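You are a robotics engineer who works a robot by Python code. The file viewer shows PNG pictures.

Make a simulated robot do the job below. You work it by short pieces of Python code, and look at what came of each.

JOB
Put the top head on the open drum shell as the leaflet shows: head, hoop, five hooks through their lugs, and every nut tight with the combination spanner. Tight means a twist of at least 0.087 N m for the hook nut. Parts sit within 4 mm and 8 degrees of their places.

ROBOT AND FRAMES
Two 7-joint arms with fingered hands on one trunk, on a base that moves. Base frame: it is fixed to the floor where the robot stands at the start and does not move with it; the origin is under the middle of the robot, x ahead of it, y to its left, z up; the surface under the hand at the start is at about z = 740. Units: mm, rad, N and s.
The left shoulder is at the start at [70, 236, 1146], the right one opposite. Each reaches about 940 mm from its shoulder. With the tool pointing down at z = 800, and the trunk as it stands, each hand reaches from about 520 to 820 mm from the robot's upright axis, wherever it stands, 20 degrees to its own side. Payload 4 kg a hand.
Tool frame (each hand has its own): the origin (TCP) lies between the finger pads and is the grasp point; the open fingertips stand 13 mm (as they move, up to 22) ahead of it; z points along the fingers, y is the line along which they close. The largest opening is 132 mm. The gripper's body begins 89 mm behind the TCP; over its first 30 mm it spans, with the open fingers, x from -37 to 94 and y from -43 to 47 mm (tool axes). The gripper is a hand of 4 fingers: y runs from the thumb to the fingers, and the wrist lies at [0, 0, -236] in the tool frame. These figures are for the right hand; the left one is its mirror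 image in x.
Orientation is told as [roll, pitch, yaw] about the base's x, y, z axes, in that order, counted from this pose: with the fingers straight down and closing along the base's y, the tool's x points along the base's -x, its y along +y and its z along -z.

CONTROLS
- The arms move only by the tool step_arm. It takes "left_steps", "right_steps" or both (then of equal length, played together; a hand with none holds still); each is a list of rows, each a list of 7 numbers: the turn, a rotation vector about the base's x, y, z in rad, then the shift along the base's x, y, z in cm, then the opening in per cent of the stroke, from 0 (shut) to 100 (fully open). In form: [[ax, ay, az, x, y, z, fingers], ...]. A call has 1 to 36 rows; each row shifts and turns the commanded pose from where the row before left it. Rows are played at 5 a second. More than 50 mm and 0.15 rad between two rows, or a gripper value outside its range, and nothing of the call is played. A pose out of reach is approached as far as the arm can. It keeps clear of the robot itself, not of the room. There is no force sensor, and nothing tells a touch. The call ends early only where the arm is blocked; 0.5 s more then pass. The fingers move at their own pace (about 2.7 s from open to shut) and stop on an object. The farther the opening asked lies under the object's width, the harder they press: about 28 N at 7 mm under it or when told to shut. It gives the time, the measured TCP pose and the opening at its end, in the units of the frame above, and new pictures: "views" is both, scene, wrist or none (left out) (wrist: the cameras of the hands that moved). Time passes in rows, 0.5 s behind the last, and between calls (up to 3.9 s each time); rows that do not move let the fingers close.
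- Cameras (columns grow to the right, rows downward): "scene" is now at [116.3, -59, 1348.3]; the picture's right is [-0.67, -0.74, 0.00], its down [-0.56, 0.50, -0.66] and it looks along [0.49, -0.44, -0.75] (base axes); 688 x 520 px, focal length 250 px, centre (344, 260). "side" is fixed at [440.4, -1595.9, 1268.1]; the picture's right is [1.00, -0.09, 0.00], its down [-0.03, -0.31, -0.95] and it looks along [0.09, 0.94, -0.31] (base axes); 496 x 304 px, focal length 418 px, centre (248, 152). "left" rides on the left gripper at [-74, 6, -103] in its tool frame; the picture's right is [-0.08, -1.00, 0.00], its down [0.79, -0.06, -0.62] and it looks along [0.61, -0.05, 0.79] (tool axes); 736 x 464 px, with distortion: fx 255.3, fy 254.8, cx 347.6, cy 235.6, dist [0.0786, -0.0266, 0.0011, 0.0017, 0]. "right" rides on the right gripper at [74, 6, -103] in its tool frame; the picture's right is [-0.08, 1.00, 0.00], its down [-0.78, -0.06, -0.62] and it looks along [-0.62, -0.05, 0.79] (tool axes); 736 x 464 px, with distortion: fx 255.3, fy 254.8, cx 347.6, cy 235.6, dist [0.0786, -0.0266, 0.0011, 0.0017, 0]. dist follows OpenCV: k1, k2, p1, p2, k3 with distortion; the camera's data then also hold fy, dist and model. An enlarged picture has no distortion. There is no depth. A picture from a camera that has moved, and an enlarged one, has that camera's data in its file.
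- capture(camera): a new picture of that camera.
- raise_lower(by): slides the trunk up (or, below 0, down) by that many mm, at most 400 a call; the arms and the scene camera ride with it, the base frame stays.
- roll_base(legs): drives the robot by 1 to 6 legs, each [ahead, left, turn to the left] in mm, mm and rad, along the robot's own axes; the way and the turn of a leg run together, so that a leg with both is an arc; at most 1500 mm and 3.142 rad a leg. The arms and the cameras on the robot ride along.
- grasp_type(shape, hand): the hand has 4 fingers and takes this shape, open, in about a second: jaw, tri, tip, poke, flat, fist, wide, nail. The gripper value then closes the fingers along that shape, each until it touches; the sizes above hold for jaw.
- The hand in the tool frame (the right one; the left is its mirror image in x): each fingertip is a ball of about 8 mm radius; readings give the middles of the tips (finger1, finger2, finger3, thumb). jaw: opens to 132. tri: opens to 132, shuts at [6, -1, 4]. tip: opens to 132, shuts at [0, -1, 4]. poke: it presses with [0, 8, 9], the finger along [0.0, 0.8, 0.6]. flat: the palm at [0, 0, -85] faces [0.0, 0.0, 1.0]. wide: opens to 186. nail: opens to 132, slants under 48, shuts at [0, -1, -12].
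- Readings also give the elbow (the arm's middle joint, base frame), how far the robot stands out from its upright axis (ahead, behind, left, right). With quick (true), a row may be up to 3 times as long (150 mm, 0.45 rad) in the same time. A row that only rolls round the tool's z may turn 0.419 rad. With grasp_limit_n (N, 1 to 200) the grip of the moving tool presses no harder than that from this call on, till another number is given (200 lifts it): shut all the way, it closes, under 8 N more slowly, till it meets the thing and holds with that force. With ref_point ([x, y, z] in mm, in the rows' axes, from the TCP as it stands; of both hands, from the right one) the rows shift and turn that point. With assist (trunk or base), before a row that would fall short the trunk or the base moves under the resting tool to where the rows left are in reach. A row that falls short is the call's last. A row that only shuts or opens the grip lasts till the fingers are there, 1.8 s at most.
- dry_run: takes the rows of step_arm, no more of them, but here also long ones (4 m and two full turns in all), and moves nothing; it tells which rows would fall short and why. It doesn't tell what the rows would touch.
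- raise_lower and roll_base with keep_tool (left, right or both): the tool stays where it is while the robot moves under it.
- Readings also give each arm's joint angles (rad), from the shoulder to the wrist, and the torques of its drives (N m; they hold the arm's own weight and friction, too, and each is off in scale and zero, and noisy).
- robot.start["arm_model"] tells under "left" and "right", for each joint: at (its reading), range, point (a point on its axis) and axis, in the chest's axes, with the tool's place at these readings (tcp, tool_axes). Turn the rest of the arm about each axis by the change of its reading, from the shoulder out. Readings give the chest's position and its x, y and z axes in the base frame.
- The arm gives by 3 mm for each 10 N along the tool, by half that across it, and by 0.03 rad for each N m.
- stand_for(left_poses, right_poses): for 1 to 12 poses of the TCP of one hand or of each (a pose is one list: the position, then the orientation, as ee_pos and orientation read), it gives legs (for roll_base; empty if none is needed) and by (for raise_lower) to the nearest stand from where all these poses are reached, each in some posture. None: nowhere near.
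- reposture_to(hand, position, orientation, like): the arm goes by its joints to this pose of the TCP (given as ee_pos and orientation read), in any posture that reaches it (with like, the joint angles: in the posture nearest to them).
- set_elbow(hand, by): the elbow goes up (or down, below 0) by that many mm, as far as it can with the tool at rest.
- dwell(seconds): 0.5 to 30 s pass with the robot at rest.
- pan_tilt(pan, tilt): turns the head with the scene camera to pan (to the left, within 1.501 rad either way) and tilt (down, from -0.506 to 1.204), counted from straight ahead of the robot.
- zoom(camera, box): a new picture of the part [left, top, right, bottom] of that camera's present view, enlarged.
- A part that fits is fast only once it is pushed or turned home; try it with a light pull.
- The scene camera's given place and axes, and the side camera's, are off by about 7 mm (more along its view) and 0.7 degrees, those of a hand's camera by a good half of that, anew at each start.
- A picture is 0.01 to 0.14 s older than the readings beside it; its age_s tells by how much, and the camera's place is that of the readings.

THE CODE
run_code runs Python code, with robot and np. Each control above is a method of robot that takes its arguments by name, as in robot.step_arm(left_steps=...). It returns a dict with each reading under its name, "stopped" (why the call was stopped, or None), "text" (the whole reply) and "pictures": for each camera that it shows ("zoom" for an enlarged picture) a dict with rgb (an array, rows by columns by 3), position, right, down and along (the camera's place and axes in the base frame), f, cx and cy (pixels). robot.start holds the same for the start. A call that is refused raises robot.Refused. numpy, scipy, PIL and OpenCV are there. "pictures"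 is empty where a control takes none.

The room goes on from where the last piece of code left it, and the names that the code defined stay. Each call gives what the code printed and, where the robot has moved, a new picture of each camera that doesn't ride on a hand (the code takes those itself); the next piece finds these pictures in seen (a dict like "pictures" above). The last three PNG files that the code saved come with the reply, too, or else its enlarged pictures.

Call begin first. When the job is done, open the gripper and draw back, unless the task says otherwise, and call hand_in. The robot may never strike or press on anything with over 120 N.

Request:
begin()

```text
The code runs in /workdir/runs/start0.
time_s: 0.0
left_ee_pos: [480.9, -57.0, 1058.1]
left_orientation: [0.002, 0.002, 0.001]
left_grip_width: 131.9
left_shape: jaw
left_fingertips: [[-23.3, 73.4, 4.5], [-0.4, 73.7, 5.2], [23.5, 73.0, 5.8], [0.2, -75.8, 4.8]]
left_joint angles: [2.253, 0.005, -1.775, 1.459, -1.461, 0.698, -1.721]
left_joint torques: [18.55, 3.46, 8.03, -4.26, 0.03, -0.15, 0.03]
left_elbow: [342.8, 206.0, 1360.1]
right_ee_pos: [408.8, -533.0, 1029.0]
right_orientation: [0.001, 0.001, 0.001]
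right_grip_width: 131.8
right_shape: jaw
right_fingertips: [[22.6, 74.1, 5.0], [0.4, 74.0, 5.2], [-22.4, 74.1, 4.7], [-0.2, -74.9, 4.1]]
right_joint angles: [-0.072, 2.168, 0.103, 1.754, -1.463, 0.585, 0.271]
right_joint torques: [9.4, 16.09, 8.9, -4.36, -0.19, 0.3, 0.15]
right_elbow: [114.7, -520.5, 1340.1]
trunk travel left (down, up): [-625.0, 315.0]
robot x, y, heading: [1.1, 2.2, 0.003]
stands out: [582.0, 288.0, 295.0, 619.0]
chest position: [4.1, -1.9, 1146.9]
chest axes: [[1.0, 0.0, -0.0029], [0.0, 1.0, 0.0021], [0.0029, -0.0021, 1.0]]
head pan, tilt: [-0.733, 0.843]
at 0 s; pictures: scene, side
```

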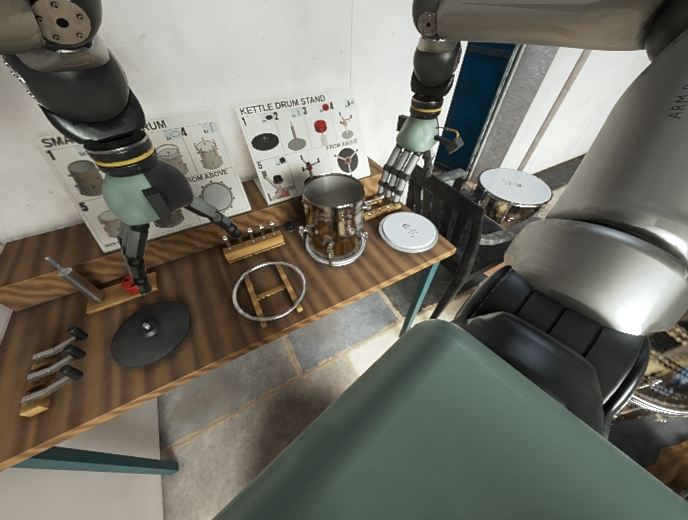

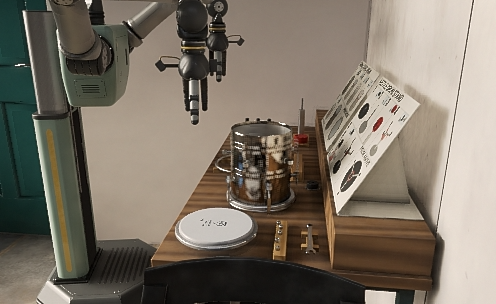

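```python
from PIL import Image
import json
print(robot.start.keys())
print(json.dumps(robot.start['arm_model'],default=str)[:3000])
def save(p,name,scale=1):
    im=Image.fromarray(p['rgb'])
    if scale!=1: im=im.resize((int(im.width*scale),int(im.height*scale)),Image.LANCZOS)
    im.save(name)
z=robot.zoom(camera='scene',box=[30,100,260,270]); save(z['pictures']['zoom'],'a.png')
z=robot.zoom(camera='scene',box=[210,150,450,330]); save(z['pictures']['zoom'],'b.png')
z=robot.zoom(camera='side',box=[160,100,350,280]); save(z['pictures']['zoom'],'c.png')
print({k:(v if k!='rgb' else v.shape) for k,v in z['pictures']['zoom'].items()})
```

```text
dict_keys(['stopped', 'text', 'time_s', 'left_ee_pos', 'left_orientation', 'left_grip_width', 'left_shape', 'left_fingertips', 'left_joint angles', 'left_joint torques', 'left_elbow', 'right_ee_pos', 'right_orientation', 'right_grip_width', 'right_shape', 'right_fingertips', 'right_joint angles', 'right_joint torques', 'right_elbow', 'trunk travel left (down, up)', 'robot x, y, heading', 'stands out', 'chest position', 'chest axes', 'head pan, tilt', 'pictures', 'arm_model'])
{"left": {"at": [2.25339, 0.00593, -1.77552, 1.45944, -1.46014, 0.69796, -1.72002], "range": [[-1.15192, 2.96706], [-0.40143, 2.56563], [-2.56563, 2.56563], [0.03491, 2.51327], [-1.46608, 1.46608], [-2.00713, 2.00713], [-3.00197, 3.00197]], "point": [[66.7, 164.6, 0.1], [66.7, 237.9, 0.0], [147.3, 238.6, 66.0], [339.7, 209.7, 215.1], [424.6, -59.2, 212.9], [474.8, -51.9, 153.0], [475.0, -52.1, 98.0]], "axis": [[0.0, -1.0, 0.0021], [-0.6331, 0.0016, 0.7741], [-0.774, -0.0072, -0.6331], [0.619, 0.2018, -0.7591], [-0.7544, -0.1161, -0.646], [-0.1487, 0.9889, -0.004], [-0.0049, 0.0033, 1.0]], "slides": [false, false, false, false, false, false, false], "tcp": [475.9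, -52.7, -83.3], "tool_axes": [[-1.0, -0.0001, -0.0049], [0.0, 1.0, -0.0033], [0.0049, -0.0033, -1.0]]}, "right": {"at": [-0.07173, 2.16735, 0.10332, 1.75458, -1.46224, 0.58486, 0.27122], "range": [[-1.15192, 2.96706], [-0.40143, 2.56563], [-2.56563, 2.56563], [0.03491, 2.51327], [-1.46608, 1.46608], [-2.00713, 2.00713], [-3.00197, 3.00197]], "point": [[66.6, -159.9, 0.8], [66.6, -233.1, 1.0], [70.7, -319.2, 59.5], [111.4, -518.3, 196.8], [391.3, -485.2, 190.0], [403.2, -527.1, 124.8], [403.5, -527.3, 69.8]], "axis": [[0.0, -1.0, 0.0021], [-0.9976, 0.0001, 0.0688], [0.0387, -0.8261, 0.5622], [-0.0463, 0.5606, 0.8268], [0.2204, -0.8016, 0.5558], [0.9636, 0.2675, 0.0037], [0.0047, -0.0033, -1.0]], "slides": [false, false, false, false, false, false, false], "tcp": [404.3, -527.9, -111.6], "tool_axes": [[-1.0, 0.0004, -0.0047], [0.0004, 1.0, -0.0033], [0.0047, -0.0033, -1.0]]}}
{'position': array([  440.4, -1595.9,  1268.1]), 'right': array([ 0.9955, -0.0946,  0.    ]), 'down': array([-0.0298, -0.3134, -0.9492]), 'along': array([ 0.0898,  0.9449, -0.3148]), 'f': 705.3, 'cx': 236.2, 'cy': 87.8, 'age_s': 0.087, 'rgb': (304, 496, 3)}
at 0 s; pictures: a.png, b.png, c.png
```

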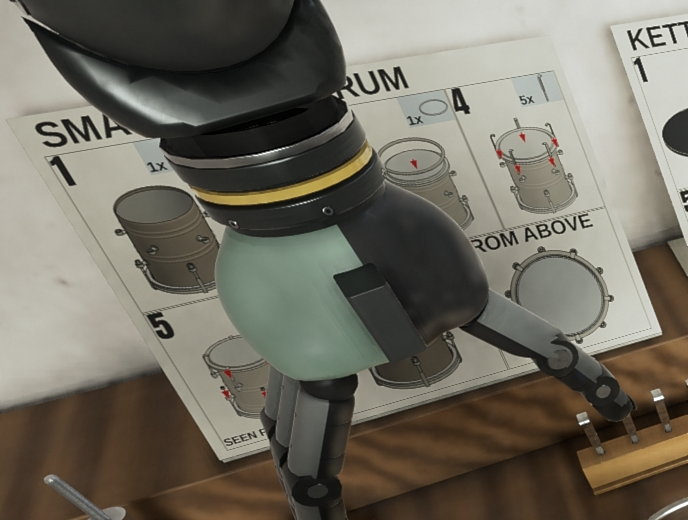

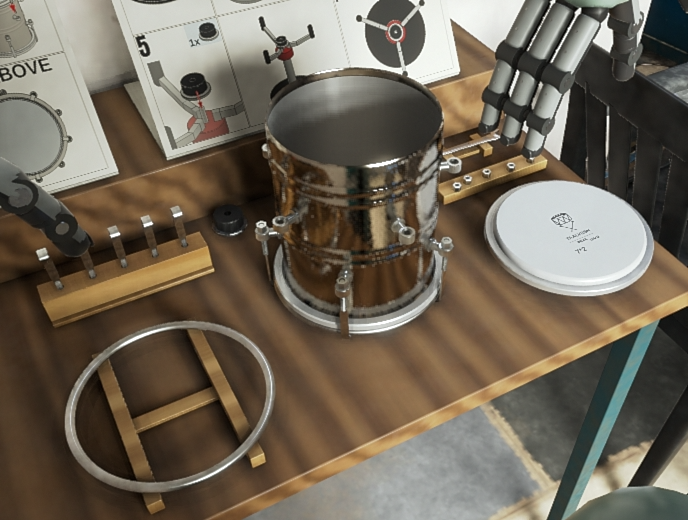

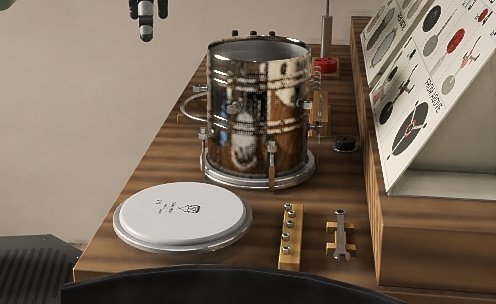

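```python
for c in ['left','right']:
    r=robot.capture(camera=c); p=r['pictures'][c]; save(p,c+'.png'); print({k:(v if k!='rgb' else v.shape) for k,v in p.items()})
print(r['text'])
print({k:(v if k!='rgb' else v.shape) for k,v in robot.start['pictures']['scene'].items()})
```

```text
{'position': array([ 558.2,  -51.7, 1161.6]), 'right': array([ 0.0772, -0.997 , -0.0018]), 'down': array([-0.7841, -0.0618,  0.6176]), 'along': array([-0.6159, -0.0462, -0.7865]), 'f': 255.3, 'cx': 347.6, 'cy': 235.6, 'fy': 254.8, 'dist': array([ 0.0786, -0.0266,  0.0011,  0.0017,  0.    ]), 'model': 'radial', 'age_s': 0.015, 'rgb': (464, 736, 3)}
{'position': array([ 336.8, -526.7, 1133.9]), 'right': array([7.890e-02, 9.969e-01, 6.000e-04]), 'down': array([ 0.7851, -0.0625,  0.6162]), 'along': array([ 0.6143, -0.0481, -0.7876]), 'f': 255.3, 'cx': 347.6, 'cy': 235.6, 'fy': 254.8, 'dist': array([ 0.0786, -0.0266,  0.0011,  0.0017,  0.    ]), 'model': 'radial', 'age_s': 0.026, 'rgb': (464, 736, 3)}
taken
{'position': array([ 116.3,  -59. , 1348.3]), 'right': array([-6.686e-01, -7.436e-01,  4.000e-04]), 'down': array([-0.5571,  0.5006, -0.6626]), 'along': array([ 0.4925, -0.4433, -0.7489]), 'f': 250.4, 'cx': 344.0, 'cy': 260.0, 'age_s': 0.034, 'rgb': (520, 688, 3)}
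at 0 s; pictures: left.png, right.png
```

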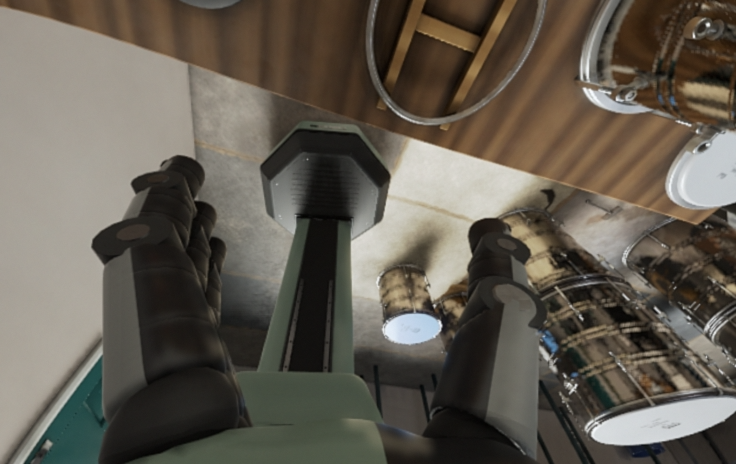

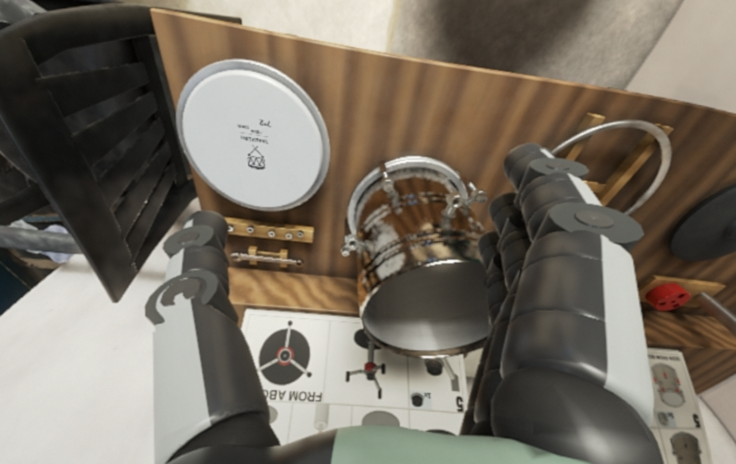

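```python
import cv2
from scipy.spatial.transform import Rotation as Rot
from scipy.optimize import least_squares
np.set_printoptions(precision=3,suppress=True,linewidth=160)
R0=np.diag([-1.,1,-1])
def rpy2R(o): return Rot.from_euler('xyz',o).as_matrix()@R0
def R2rpy(R): return Rot.from_matrix(R@R0.T).as_euler('xyz')
S={'r':robot.start}
def upd(r):
    if 'left_ee_pos' in r: S['r']=r
    return r
def pose(h):
    r=S['r']; return np.array(r[h+'_ee_pos'],float), rpy2R(r[h+'_orientation'])
CMD={h:[*pose(h),100.] for h in ['left','right']}
def sync(h):
    p,R=pose(h); CMD[h][0]=p; CMD[h][1]=R
def mkrows(h,p=None,R=None,g=None,step=40,rstep=0.12,n=None,start=None):
    p0,Ra,g0=start if start is not None else CMD[h]
    p=p0 if p is None else np.array(p,float); R=Ra if R is None else R; g=g0 if g is None else g
    rv=Rot.from_matrix(R@Ra.T).as_rotvec(); d=p-p0
    if n is None: n=int(max(1,np.ceil(np.linalg.norm(d)/step),np.ceil(np.linalg.norm(rv)/rstep)))
    return [[*(rv/n),*(d/n/10),g] for i in range(n)],[p,R,g]
def status(h):
    r=S['r']; print(h,'pos',np.array(r[h+'_ee_pos']),'ori',np.array(r[h+'_orientation']),'w',r[h+'_grip_width'],'| cmd',CMD[h][0],R2rpy(CMD[h][1]),CMD[h][2],'t',r['time_s'])
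def move(h,p=None,R=None,g=None,step=40,rstep=0.12,n=None,q=False,**kw):
    rows,new=mkrows(h,p,R,g,step,rstep,n)
    r=None
    for i in range(0,len(rows),36):
        r=upd(robot.step_arm(**{h+'_steps':[[float(x) for x in row] for row in rows[i:i+36]]},**kw))
        if r['stopped']:
            print('STOPPED',r['stopped']); CMD[h][2]=new[2]; sync(h); status(h); return r
    CMD[h]=new
    if not q: status(h)
    return r
r=move('left',[480,250,1080])
print(r['text'])
z=robot.zoom(camera='scene',box=[30,105,260,265]); save(z['pictures']['zoom'],'a.png',1.5)
```

```text
left pos [ 479.1  250.6 1083.2] ori [0.004 0.002 0.001] w 132.0 | cmd [ 480.  250. 1080.] [0.002 0.002 0.001] 100.0 t 2.7
time_s: 2.7
left_ee_pos: [479.1, 250.6, 1083.2]
left_orientation: [0.004, 0.002, 0.001]
left_grip_width: 132.0
left_shape: jaw
left_fingertips: [[-23.3, 73.4, 4.5], [-0.4, 73.7, 5.2], [23.5, 73.0, 5.8], [0.2, -75.8, 4.8]]
left_joint angles: [2.628, 0.632, -2.283, 1.861, -1.382, 0.764, -2.145]
left_joint torques: [15.63, -6.51, 7.25, -4.21, 0.07, -0.08, -0.01]
left_elbow: [233.8, 422.0, 1392.4]
right_ee_pos: [408.7, -532.6, 1029.2]
right_orientation: [0.003, 0.001, 0.001]
right_grip_width: 131.8
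right_shape: jaw
right_fingertips: [[22.6, 74.1, 5.0], [0.4, 74.0, 5.2], [-22.4, 74.1, 4.7], [-0.2, -74.9, 4.1]]
right_joint angles: [-0.075, 2.168, 0.103, 1.749, -1.463, 0.588, 0.265]
right_joint torques: [9.91, 16.37, 9.37, -4.23, -0.16, 0.29, 0.17]
right_elbow: [116.5, -520.7, 1339.8]
left joints allow a turn about the tool's z of: [0.873, -5.061]
trunk travel left (down, up): [-625.0, 315.0]
robot x, y, heading: [1.1, 2.2, 0.003]
stands out: [581.0, 288.0, 503.0, 619.0]
chest position: [3.7, 0.2, 1144.5]
chest axes: [[1.0, 0.0001, -0.0026], [-0.0001, 1.0, 0.0008], [0.0026, -0.0008, 1.0]]
head pan, tilt: [-0.733, 0.843]
at 3 s; pictures: scene, side, a.png
```

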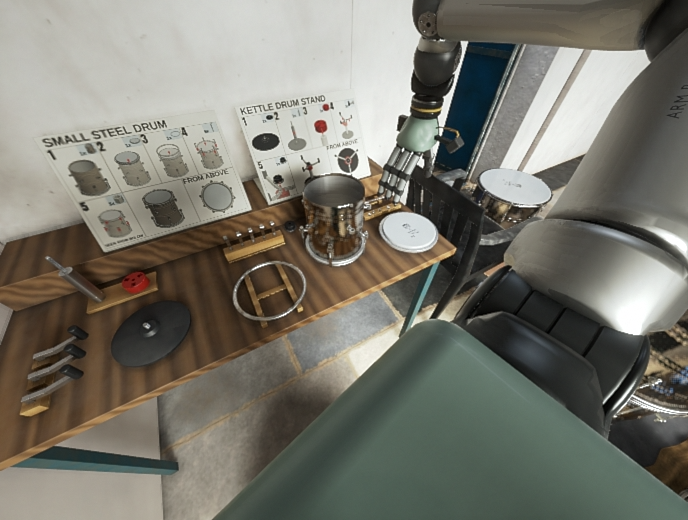

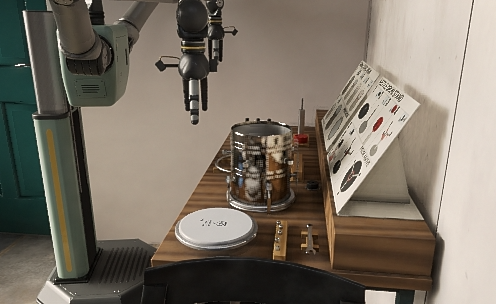

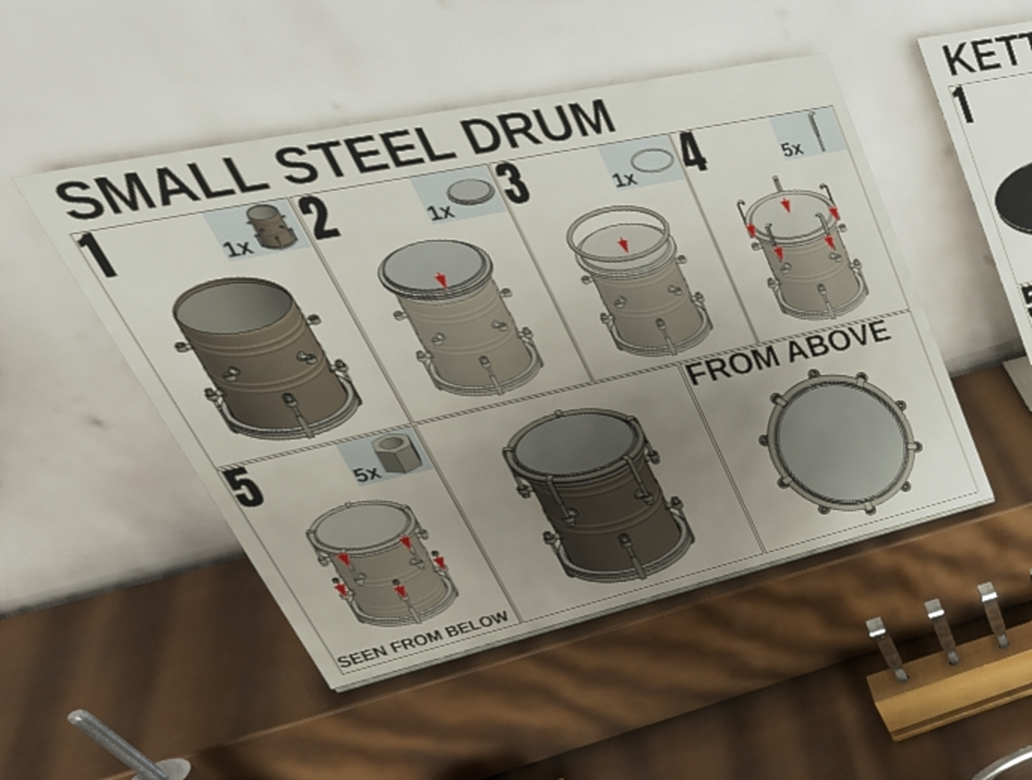

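```python
def zoom(cam,box,name=None,scale=1):
    z=robot.zoom(camera=cam,box=[float(b) for b in box]); p=z['pictures']['zoom']
    if name: save(p,name,scale)
    return p
zoom('scene',[85,195,145,240],'a.png',1.5)
zoom('scene',[130,183,195,232],'b.png',1.5)
zoom('scene',[170,120,235,180],'c.png',1.5)
```

```text
at 3 s; pictures: a.png, b.png, c.png
```

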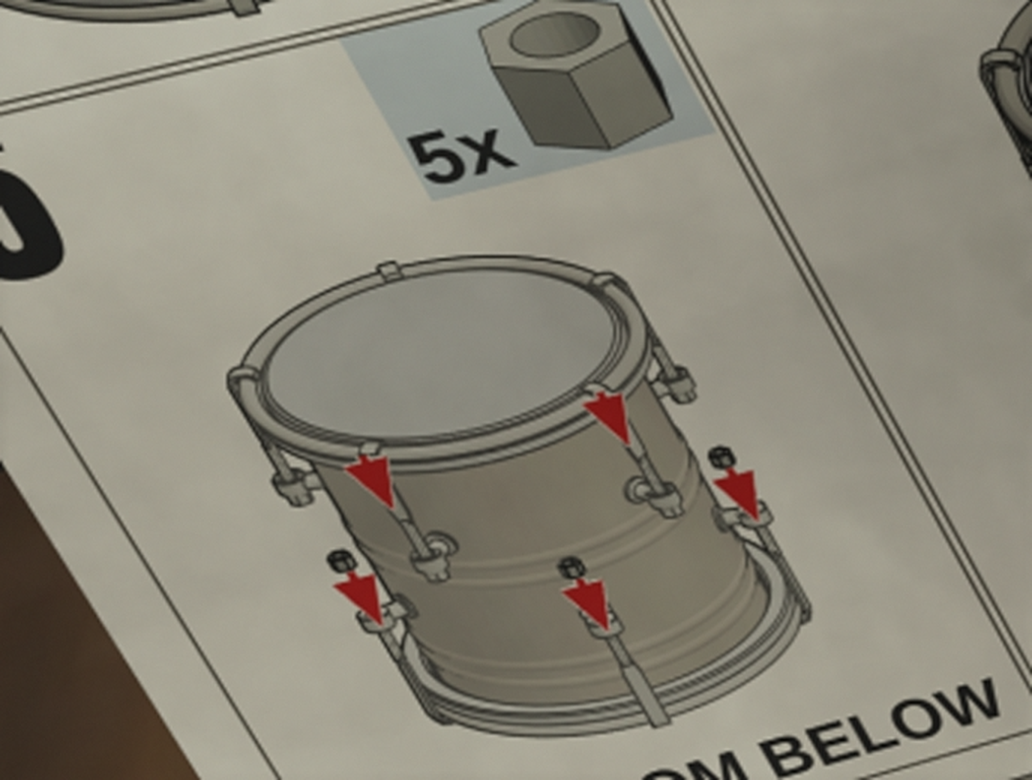

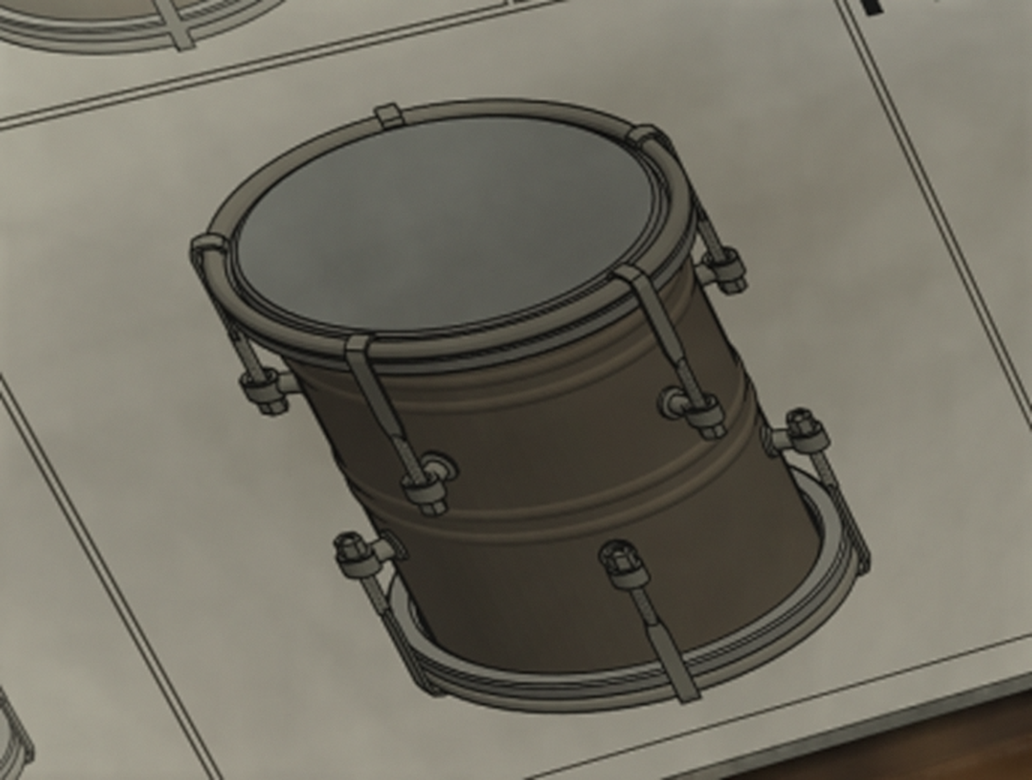

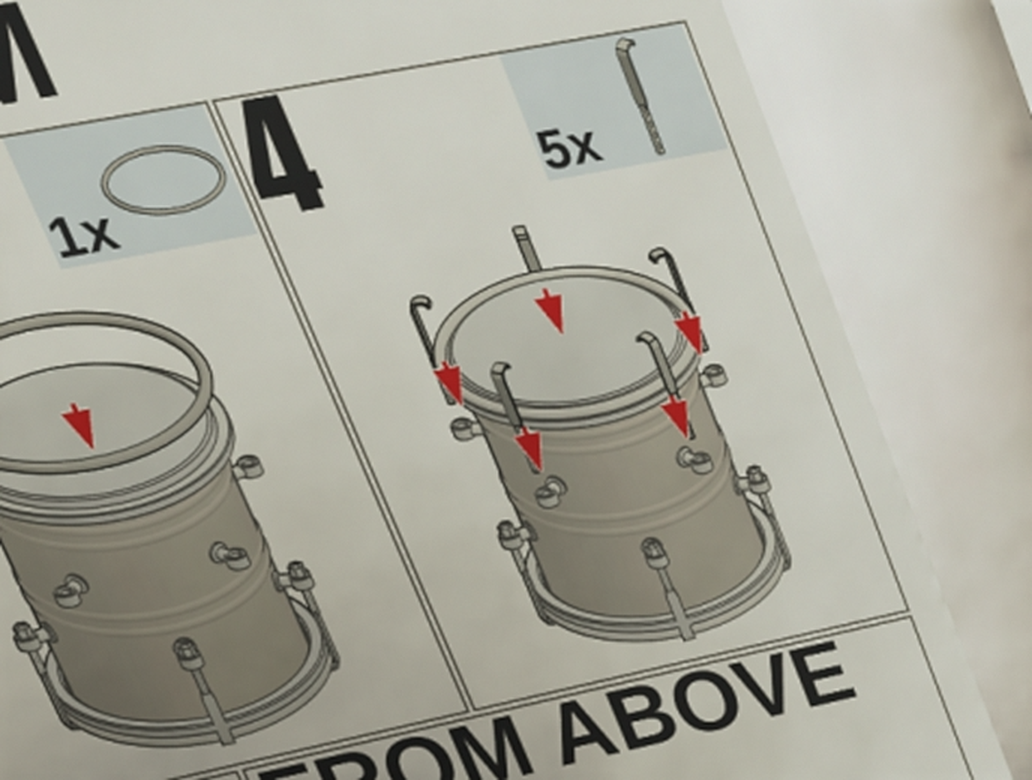

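```python
import time
def ray(p,u,v):
    if 'dist' in p and p['dist'] is not None:
        K=np.array([[p['f'],0,p['cx']],[0,p.get('fy',p['f']),p['cy']],[0,0,1.]])
        xy=cv2.undistortPoints(np.array([[[u,v]]],float),K,np.array(p['dist'],float)).ravel()
    else: xy=np.array([(u-p['cx'])/p['f'],(v-p['cy'])/p['f']])
    d=np.array(p['along'])+xy[0]*np.array(p['right'])+xy[1]*np.array(p['down'])
    return np.array(p['position'],float),d/np.linalg.norm(d)
def onz(p,u,v,z):
    o,d=ray(p,u,v); return o+d*(z-o[2])/d[2]
def proj(p,X):
    X=np.atleast_2d(X)-np.array(p['position']); z=X@np.array(p['along']); x=X@np.array(p['right'])/z; y=X@np.array(p['down'])/z
    if 'dist' in p and p['dist'] is not None:
        k1,k2,p1,p2,k3=p['dist']; r2=x*x+y*y; k=1+k1*r2+k2*r2*r2
        x,y=x*k+2*p1*x*y+p2*(r2+2*x*x), y*k+p1*(r2+2*y*y)+2*p2*x*y
    return np.stack([p['cx']+p['f']*x,p['cy']+p.get('fy',p['f'])*y],1)
def tri(obs):
    A=np.zeros((3,3));b=np.zeros(3);rs=[ray(*o) for o in obs]
    for o,d in rs:
        M=np.eye(3)-np.outer(d,d);A+=M;b+=M@o
    X=np.linalg.solve(A,b)
    return X,np.array([np.linalg.norm(np.cross(X-o,d)) for o,d in rs])
zoom('side',[265,213,335,270],'a.png',2)
zoom('side',[215,115,315,220],'b.png',2)
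zoom('scene',[215,215,300,275],'c.png',1.5)
```

```text
at 3 s; pictures: a.png, b.png, c.png
```

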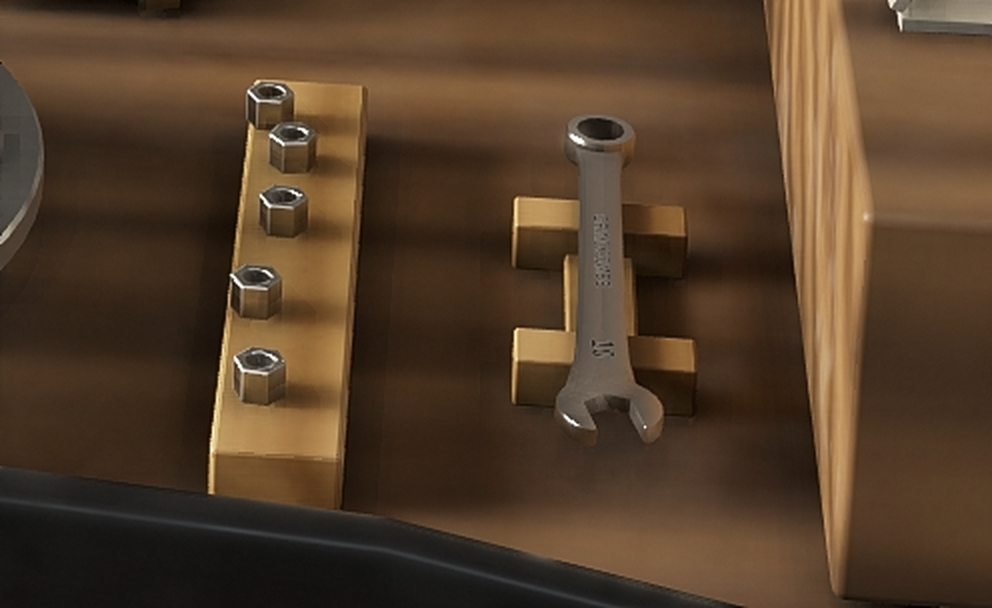

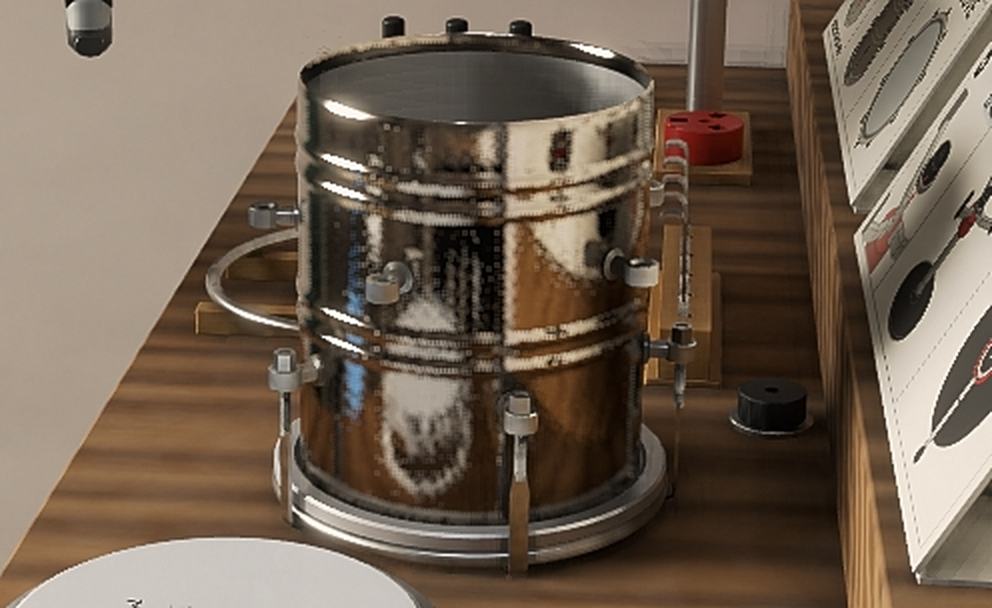

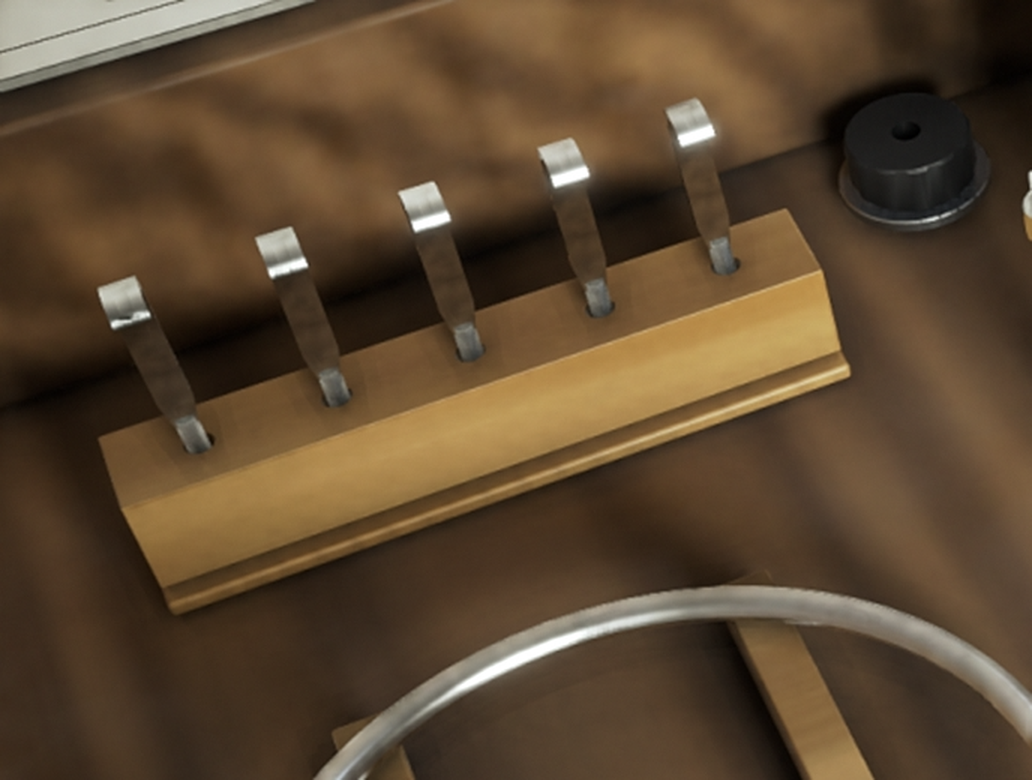

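```python
sc=seen['scene'] if 'scene' in seen else robot.capture(camera='scene')['pictures']['scene']
sd=robot.capture(camera='side')['pictures']['side']
rw=robot.capture(camera='right')['pictures']['right']
sc=robot.capture(camera='scene')['pictures']['scene']
print('head',tri([(sc,409,231),(sd,216,223),(rw,255,135)]))
print('drum top',tri([(sc,334,191),(sd,262,128),(rw,426,308)]))
print('table corner',tri([(sc,456,250),(sd,150,257),(rw,150,8)]))
for n,uv in dict(hoop=(269,291),hookL=(229,254),hookR=(278,238),tabL=(0,470),tabR=(456,250),knob=(290,227),base=(334,245),nuts=(382,212)).items(): print(n,onz(sc,*uv,740),onz(sc,*uv,770))
```

```text
head (array([ 444.215, -658.572,  769.645]), array([3.293, 5.277, 8.217]))
drum top (array([ 590.518, -450.859,  952.565]), array([5.297, 4.955, 5.5  ]))
table corner (array([ 299.536, -743.   ,  734.678]), array([5.592, 4.837, 5.648]))
hoop [ 572.803 -174.124  740.   ] [ 550.263 -168.36   770.   ]
hookL [ 790.664 -152.429  740.   ] [ 757.375 -147.735  770.   ]
hookR [ 748.424 -314.607  740.   ] [ 717.219 -301.91   770.   ]
tabL [555.529 406.509 740.   ] [533.842 383.623 770.   ]
tabR [ 298.092 -729.026  740.   ] [ 289.108 -695.881  770.   ]
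knob [ 769.391 -378.94   740.   ] [ 737.152 -363.07   770.   ]
base [ 590.434 -438.691  740.   ] [ 567.024 -419.872  770.   ]
nuts [ 603.781 -696.625  740.   ] [ 579.713 -665.08   770.   ]
at 3 s; pictures: none, as the robot has not moved
```

```python
t=time.time()
r=upd(robot.pan_tilt(pan=-1.5,tilt=1.1)); print(time.time()-t)
p=robot.capture(camera='left')['pictures']['left']; save(p,'a.png')
```

```text
1.9128258228302002
at 4 s; pictures: scene, side, a.png
```

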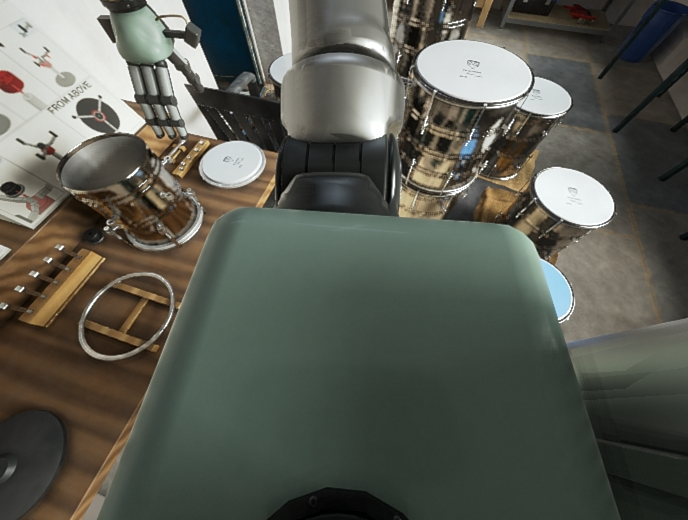

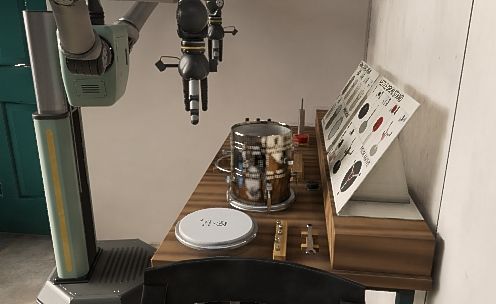

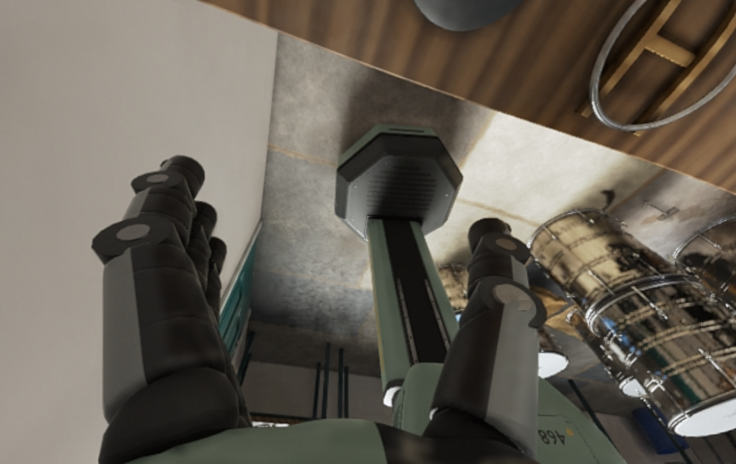

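```python
s=seen['scene']
print(tri([(s,470,72),(p,740,412)]))
for uv in [(530,245),(545,225),(575,210),(600,212),(445,266),(680,250),(462,180),(340,180),(390,125)]: print(uv,onz(p,*uv,0))
for uv in [(415,65),(470,104),(533,78)]: print(onz(s,*uv,1000),onz(s,*uv,900))
```

```text
(array([ -290.694, -1033.027,   871.923]), array([4.801, 4.801]))
(530, 245) [-356.196 -877.282    0.   ]
(545, 225) [-211.06  -882.902    0.   ]
(575, 210) [-106.673 -978.715    0.   ]
(600, 212) [ -109.36  -1109.188     0.   ]
(445, 266) [-569.335 -450.091    0.   ]
(680, 250) [ -322.522 -1720.567     0.   ]
(462, 180) [  22.747 -346.777    0.   ]
(340, 180) [-20.39  255.428   0.   ]
(390, 125) [253.503  53.728   0.   ]
[ -64.074 -776.583 1000.   ] [-101.315 -992.281  900.   ]
[-173.712 -629.311 1000.   ] [-244.318 -800.191  900.   ]
[-336.091 -741.542 1000.   ] [-456.112 -946.576  900.   ]
at 4 s; pictures: none, as the robot has not moved
```

```python
r=upd(robot.pan_tilt(pan=0,tilt=0.8))
t=time.time()
r=upd(robot.roll_base(legs=[[-40,-305,0],[0,0,-0.226]])); print(time.time()-t); print(r['text'])
sync('left');sync('right')
```

```text
2.593945264816284
time_s: 9.2
left_ee_pos: [483.9, -168.7, 1082.3]
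left_orientation: [0.001, 0.002, -0.226]
left_grip_width: 132.0
left_shape: jaw
left_fingertips: [[-23.3, 73.4, 4.5], [-0.4, 73.7, 5.2], [23.5, 73.0, 5.8], [0.2, -75.8, 4.8]]
left_joint angles: [2.627, 0.632, -2.283, 1.861, -1.384, 0.764, -2.145]
left_joint torques: [15.55, -7.28, 7.1, -3.66, 0.18, -0.02, 0.07]
left_elbow: [279.6, 50.9, 1388.2]
right_ee_pos: [240.4, -916.3, 1030.9]
right_orientation: [0.0, 0.001, -0.224]
right_grip_width: 131.8
right_shape: jaw
right_fingertips: [[22.6, 74.1, 5.0], [0.4, 74.0, 5.2], [-22.4, 74.1, 4.7], [-0.2, -74.9, 4.1]]
right_joint angles: [-0.075, 2.168, 0.103, 1.749, -1.463, 0.588, 0.267]
right_joint torques: [8.95, 15.92, 8.3, -4.75, -0.17, 0.24, 0.2]
right_elbow: [-46.2, -838.4, 1341.0]
trunk travel left (down, up): [-625.0, 315.0]
robot x, y, heading: [-38.6, -308.0, -0.222]
stands out: [581.0, 288.0, 504.0, 617.0]
chest position: [-37.7, -307.8, 1146.5]
chest axes: [[0.9747, -0.2235, -0.0028], [0.2235, 0.9747, -0.0003], [0.0028, -0.0004, 1.0]]
head pan, tilt: [0.0, 0.799]
at 9 s; pictures: scene, side
```

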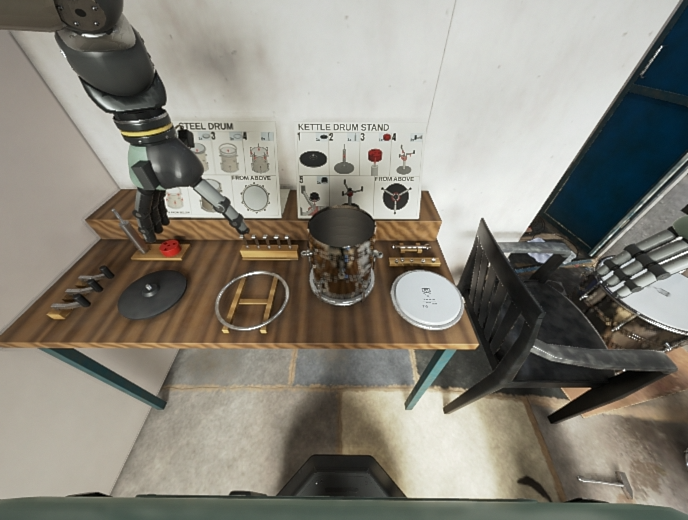

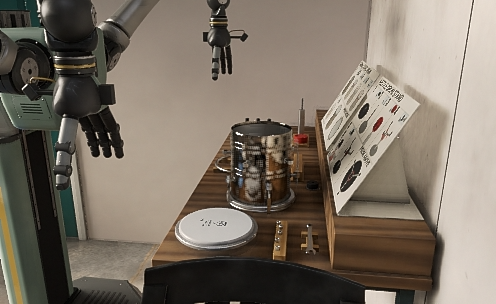

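```python
TH=-0.2235
RT=Rot.from_euler('z',TH).as_matrix(); OT=np.array([590.,-448,0])
def t2b(p): return RT@np.array(p,float)+OT
def b2t(p): return RT.T@(np.array(p,float)-OT)
def Rz(a): return Rot.from_euler('z',a,degrees=True).as_matrix()
def Ry(a): return Rot.from_euler('y',a,degrees=True).as_matrix()
def Rx(a): return Rot.from_euler('x',a,degrees=True).as_matrix()
def pose(h):   # table frame from here on
    r=S['r']; return b2t(r[h+'_ee_pos']), RT.T@rpy2R(r[h+'_orientation'])
CMD={h:[*pose(h),100.] for h in ['left','right']}
def deg(R): return np.degrees(R2rpy(R))
def status(h):
    r=S['r']; p,R=pose(h); print(h,'pos',p.round(1),'rpy',deg(R).round(1),'w',r[h+'_grip_width'],'| err',(p-CMD[h][0]).round(1),np.degrees(Rot.from_matrix(R@CMD[h][1].T).as_rotvec()).round(1),'g',round(CMD[h][2],1),'q',np.array(r[h+'_joint angles']).round(2),'t',r['time_s'])
def mkrows(h,p=None,R=None,g=None,step=40,rstep=0.12,n=None,start=None):
    p0,Ra,g0=start if start is not None else CMD[h]
    p=p0 if p is None else np.array(p,float); R=Ra if R is None else R; g=g0 if g is None else g
    rv=RT@Rot.from_matrix(R@Ra.T).as_rotvec(); d=RT@(p-p0)
    if n is None: n=int(max(1,np.ceil(np.linalg.norm(d)/step),np.ceil(np.linalg.norm(rv)/rstep)))
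    return [[float(x) for x in (*(rv/n),*(d/n/10),g)] for i in range(n)],[p,R,g]
def tp(p):  # picture dict into table frame
    p=dict(p); p['position']=b2t(p['position'])
    for k in ['right','down','along']: p[k]=RT.T@np.array(p[k])
    return p
def cap(cam,name=None,scale=1):
    p=tp(robot.capture(camera=cam)['pictures'][cam]); p['cam']=cam
    if name: save(p,name,scale)
    return p
def zoom(cam,box,name=None,scale=1):
    z=robot.zoom(camera=cam,box=[float(b) for b in box]); p=tp(z['pictures']['zoom']); p['cam']=cam
    if name: save(p,name,scale)
    return p
AM=robot.start['arm_model']
def chest():
    r=S['r']; return b2t(r['chest position']), RT.T@np.array(r['chest axes']).T
print(chest())
def fk(h,q,full=False):
    m=AM[h]; R=np.eye(3); t=np.zeros(3); pts=[];axs=[]
    for i in range(7):
        a=np.array(m['axis'][i]); a=a/np.linalg.norm(a); c=np.array(m['point'][i])
        pts.append(R@c+t); axs.append(R@a)
        Ri=Rot.from_rotvec(a*(q[i]-m['at'][i])).as_matrix()
        t=R@(c-Ri@c)+t; R=R@Ri
    p=R@np.array(m['tcp'])+t; Rt=R@np.array(m['tool_axes']).T
    return (p,Rt,np.array(pts),np.array(axs)) if full else (p,Rt)
for h in ['left','right']:
    cp,cR=chest(); p,R=fk(h,S['r'][h+'_joint angles']); print(cp+cR@p,deg(cR@R)); status(h)
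```

```text
(array([-643.162,   -2.413, 1146.5  ]), array([[ 1.   ,  0.002,  0.003],
       [-0.002,  1.   ,  0.   ],
       [-0.003, -0.   ,  1.   ]]))
[-168.962  251.561 1082.992] [-0.008  0.027 -0.043]
left pos [-165.4  248.8 1082.3] rpy [ 0.1  0.1 -0.1] w 132.0 | err [0. 0. 0.] [0. 0. 0.] g 100.0 q [ 2.63  0.63 -2.28  1.86 -1.38  0.76 -2.14] t 9.2
[-240.105 -531.841 1033.838] [-0.065 -0.002 -0.186]
right pos [-237.1 -534.1 1030.9] rpy [ 0.   0.1 -0. ] w 131.8 | err [0. 0. 0.] [0. 0. 0.] g 100.0 q [-0.08  2.17  0.1   1.75 -1.46  0.59  0.27] t 9.2
at 9 s; pictures: none, as the robot has not moved
```

```python
def ori(yaw,tilt=90,roll=0):
    # fingers point to azimuth yaw, tilt below horizontal; roll about tool z (roll 0: y to the left, x down/back)
    return Rz(yaw)@Ry(-(90-tilt))@R0@Rz(roll)
class Arm:
    def __init__(s,h):
        m=AM[h]; s.a=np.array(m['axis']); s.a/=np.linalg.norm(s.a,axis=1)[:,None]; s.c=np.array(m['point']); s.q0=np.array(m['at']); s.lim=np.array(m['range']); s.tcp=np.array(m['tcp']); s.T=np.array(m['tool_axes']).T
        s.K=[np.array([[0,-a[2],a[1]],[a[2],0,-a[0]],[-a[1],a[0],0]]) for a in s.a]; s.K2=[k@k for k in s.K]
    def fk(s,q):
        R=np.eye(3);t=np.zeros(3);P=np.zeros((7,3));A=np.zeros((7,3));I=np.eye(3)
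        for i in range(7):
            P[i]=R@s.c[i]+t;A[i]=R@s.a[i];d=q[i]-s.q0[i];Ri=I+np.sin(d)*s.K[i]+(1-np.cos(d))*s.K2[i]
            t=R@(s.c[i]-Ri@s.c[i])+t;R=R@Ri
        return R@s.tcp+t,R@s.T,P,A
    def ik(s,p,R,q,iters=80,mid=0.15):
        q=np.array(q,float); lo=s.lim[:,0]+.02;hi=s.lim[:,1]-.02;c=(lo+hi)/2;w=(hi-lo)/2
        for it in range(iters):
            pp,RR,P,A=s.fk(q); e=np.r_[(p-pp)/300,cv2.Rodrigues(R@RR.T)[0].ravel()]
            J=np.vstack([np.cross(A,pp-P).T/300,A.T]); Jp=J.T@np.linalg.inv(J@J.T+1e-3*np.eye(6))
            dq=Jp@e
            if it<iters-15: dq+=(np.eye(7)-np.linalg.pinv(J)@J)@(-mid*((q-c)/w)**5)
            m=np.abs(dq).max()
            if m>.4: dq*=.4/m
            q=np.clip(q+dq,lo,hi)
        pp,RR,P,A=s.fk(q)
        return q,np.linalg.norm(p-pp)+300*np.linalg.norm(cv2.Rodrigues(R@RR.T)[0]),P
    def margin(s,q): return min((q-s.lim[:,0]).min(),(s.lim[:,1]-q).min())
ARM={h:Arm(h) for h in ['left','right']}
rng=np.random.default_rng(0)
def iks(h,p,R,n=12,ch=None,show=True):
    cp,cR=ch if ch is not None else chest(); A=ARM[h]; out=[]
    for i in range(n):
        q0=S['r'][h+'_joint angles'] if i==0 else rng.uniform(A.lim[:,0],A.lim[:,1])*0.8
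        q,e,P=A.ik(cR.T@(np.array(p,float)-cp),cR.T@R,q0)
        if e<1 and not any(np.abs(q-o[0]).max()<.5 for o in out): out.append((q,A.margin(q),cp+cR@P[3],i))
    if show:
        for o in out: print('  q',o[0].round(2),'margin %.2f'%o[1],'elbow',o[2].round(0),'(from current)' if o[3]==0 else '')
    return out
for h,p,R in [('right',[-120,-237,900],ori(0)),('right',[-120,-237,900],ori(0,90,180)),('right',[-105,0,860],ori(0,0,0)),('right',[-105,0,860],ori(0,20,180)),('right',[0,-105,860],ori(90,20,180)),('right',[-75,-75,860],ori(45,20,180)),('right',[-75,-75,860],ori(45,0,0)),('left',[-75,75,860],ori(-45,20,0))]:
    print(h,p,deg(R)); iks(h,p,R)
```

```text
right [-120, -237, 900] [0. 0. 0.]
  q [ 2.09  0.68 -2.11  1.82 -1.28  0.34  1.07] margin 0.19 elbow [-320. -434. 1276.] 
right [-120, -237, 900] [   0.    0. -180.]
  q [ 2.3   0.55 -2.45  1.86 -0.97  0.46 -1.97] margin 0.11 elbow [-332. -399. 1334.] 
code11:40: UserWarning: Gimbal lock detected. Setting third angle to zero since it is not possible to uniquely determine all angles.
  print(h,p,deg(R)); iks(h,p,R)
right [-105, 0, 860] [  0. -90.   0.]
  q [-0.05  0.05 -0.97  1.93  0.99 -0.15 -1.82] margin 0.45 elbow [-575. -226.  799.] 
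right [-105, 0, 860] [   0.   70. -180.]
  q [-0.04 -0.14 -0.89  2.06  1.14 -0.56  0.96] margin 0.26 elbow [-571. -163.  806.] (from current)
  q [ 1.1   0.38 -1.63  2.09 -0.75 -1.77 -2.35] margin 0.23 elbow [-279. -335.  996.] 
right [0, -105, 860] [  0.  70. -90.]
  q [ 1.19  0.65 -1.28  1.02 -0.99  0.87  2.05] margin 0.47 elbow [-299. -421. 1048.] 
  q [ 1.59  0.55 -2.53  1.07  0.85  0.92 -2.9 ] margin 0.04 elbow [-272. -403. 1128.] 
right [-75, -75, 860] [   0.   70. -135.]
  q [ 0.08  0.36 -0.07  2.08 -0.93 -0.47  2.28] margin 0.44 elbow [-521. -356.  825.] 
right [-75, -75, 860] [ 45. -90.   0.]
  q [-0.03  0.56 -0.33  1.97 -0.34  0.03 -1.03] margin 0.54 elbow [-555. -413.  848.] (from current)
  q [ 0.39  0.94 -1.06  1.97  0.26  0.04 -0.75] margin 0.54 elbow [-476. -500.  943.] 
left [-75, 75, 860] [ -0. -70. -45.]
  q [ 0.09  0.47 -0.16  2.09 -0.82 -0.43  2.33] margin 0.42 elbow [-516.  388.  838.]
at 9 s; pictures: none, as the robot has not moved
```

```python
import warnings; warnings.filterwarnings('ignore')
def repost(h,p,R,like=None):
    kw={} if like is None else {'like':[float(x) for x in like]}
    r=upd(robot.reposture_to(hand=h,position=[float(x) for x in t2b(p)],orientation=[float(x) for x in R2rpy(RT@R)],**kw))
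    if r['stopped']: print('STOPPED',r['stopped'])
    CMD[h][0]=np.array(p,float);CMD[h][1]=R; status(h); return r
r=move('right',[-260,-330,1030],ori(0,70,0))
o=iks('right',[-200,-260,1000],ori(0,50,180),n=20)
o=iks('right',[-100,-237,880],ori(0,50,180),n=20)
```

```text
right pos [-259.9 -330.3 1029. ] rpy [  0.1 -19.9  -0.1] w 131.8 | err [ 0.1 -0.3 -1. ] [ 0.1  0.1 -0.1] g 100.0 q [-0.12  1.92  0.74  2.52 -1.45  0.37  1.17] t 11.7
  q [ 0.17  0.28 -0.26  2.32  0.56 -1.76  1.38] margin 0.19 elbow [-492. -323.  821.] 
  q [ 1.53  1.01 -1.56  2.29 -1.32 -0.69 -1.97] margin 0.15 elbow [-368. -515. 1140.] 
  q [ 0.12 -0.01  0.    2.33 -0.   -1.75  1.57] margin 0.18 elbow [-506. -234.  806.]
at 12 s; pictures: scene, side
```

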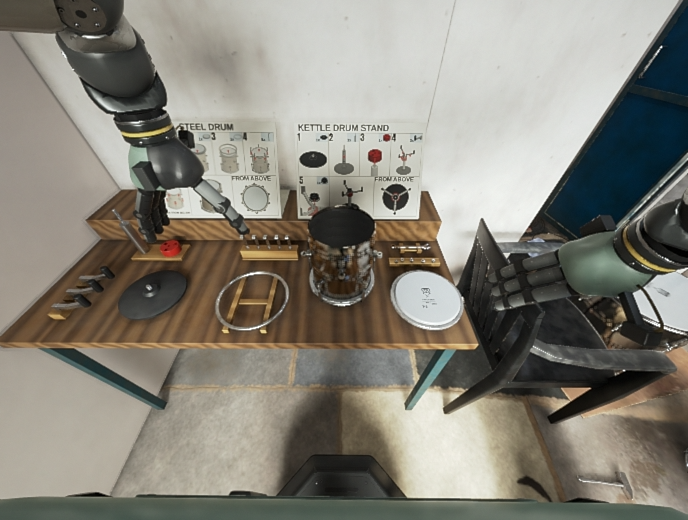

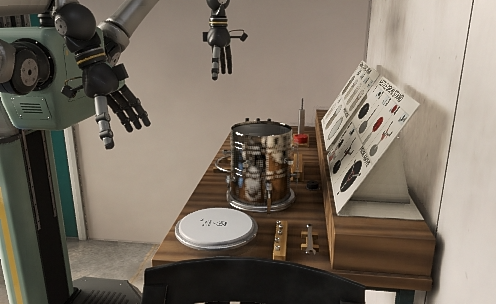

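```python
CAL=[]
def capcal(h):
    p=cap(h); p['tcp']=pose(h); CAL.append(p); return p
t=time.time()
for p,R in [([-150,-250,1000],ori(0,90,0)),([-60,-250,930],ori(0,90,0)),([-20,-260,860],ori(0,90,0)),([-40,-260,860],ori(30,80,0)),([-20,-270,880],ori(60,90,0)),([0,-270,880],ori(90,90,0)),([0,-260,900],ori(135,90,0)),([-30,-250,900],ori(180,90,0))]:
    r=move('right',p,R)
    if r['stopped']: break
    capcal('right')
print(time.time()-t)
def sheet(ps,name,cols=2,scale=0.7):
    ims=[cv2.resize(p['rgb'] if isinstance(p,dict) else p,None,fx=scale,fy=scale,interpolation=cv2.INTER_AREA if scale<1 else cv2.INTER_CUBIC) for p in ps]
    h=max(i.shape[0] for i in ims);w=max(i.shape[1] for i in ims);rows=(len(ims)+cols-1)//cols
    o=np.zeros((rows*h,cols*w,3),np.uint8)
    for k,i in enumerate(ims): o[k//cols*h:k//cols*h+i.shape[0],k%cols*w:k%cols*w+i.shape[1]]=i
    Image.fromarray(o).save(name)
sheet(CAL,'a.png',2,0.7)
```

```text
right pos [-150.7 -249.3  998.8] rpy [-0.1 -0.1 -0.3] w 131.8 | err [-0.7  0.7 -1.2] [-0.1 -0.1 -0.3] g 100.0 q [-0.63  2.51  0.78  1.93 -1.18  0.62  1.13] t 13.0
right pos [ -60.6 -249.7  927.9] rpy [ 0.1 -0.1 -0.3] w 131.8 | err [-0.6  0.3 -2.1] [ 0.1 -0.1 -0.3] g 100.0 q [-1.07  2.55  1.05  1.54 -1.36  0.42  0.89] t 14.2
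right pos [ -48.3 -253.3  903.9] rpy [-0.1 -0.2 -0.3] w 131.8 | err [-28.3   6.7  43.9] [-0.1 -0.2 -0.3] g 100.0 q [-1.15  2.56  1.1   1.48 -1.37  0.36  0.85] t 15.7
right pos [ -69.3 -254.5  904.5] rpy [  0.2 -10.4  29.8] w 131.8 | err [-29.3   5.5  44.5] [ 0.3 -0.2 -0.1] g 100.0 q [-1.    2.39  0.94  1.79 -1.1   0.27  0.49] t 17.2
right pos [ -47.3 -264.   924.5] rpy [ 0.5 -0.4 60. ] w 131.8 | err [-27.3   6.   44.5] [0.6 0.2 0. ] g 100.0 q [-1.09  2.55  1.04  1.47 -1.37  0.43 -0.23] t 18.7
right pos [ -37.5 -265.1  923.4] rpy [-0.1 -0.5 78. ] w 131.8 | err [-37.5   4.9  43.4] [  0.4  -0.2 -12. ] g 100.0 q [-1.14  2.56  1.12  1.4  -1.42  0.38 -0.59] t 19.6
right pos [ -39.6 -259.2  936.8] rpy [ -0.5  -0.7 106.9] w 131.8 | err [-39.6   0.8  36.8] [  0.9  -0.1 -28.1] g 100.0 q [-1.13  2.56  1.15  1.41 -1.45  0.39 -1.1 ] t 21.0
right pos [ -70.9 -248.8  937.7] rpy [ -0.6  -1.  152. ] w 131.8 | err [-40.9   1.2  37.7] [  0.9   0.9 -28. ] g 100.0 q [-1.    2.55  0.98  1.59 -1.31  0.48 -1.74] t 22.8
18.116323947906494
at 23 s; pictures: scene, side, a.png
```

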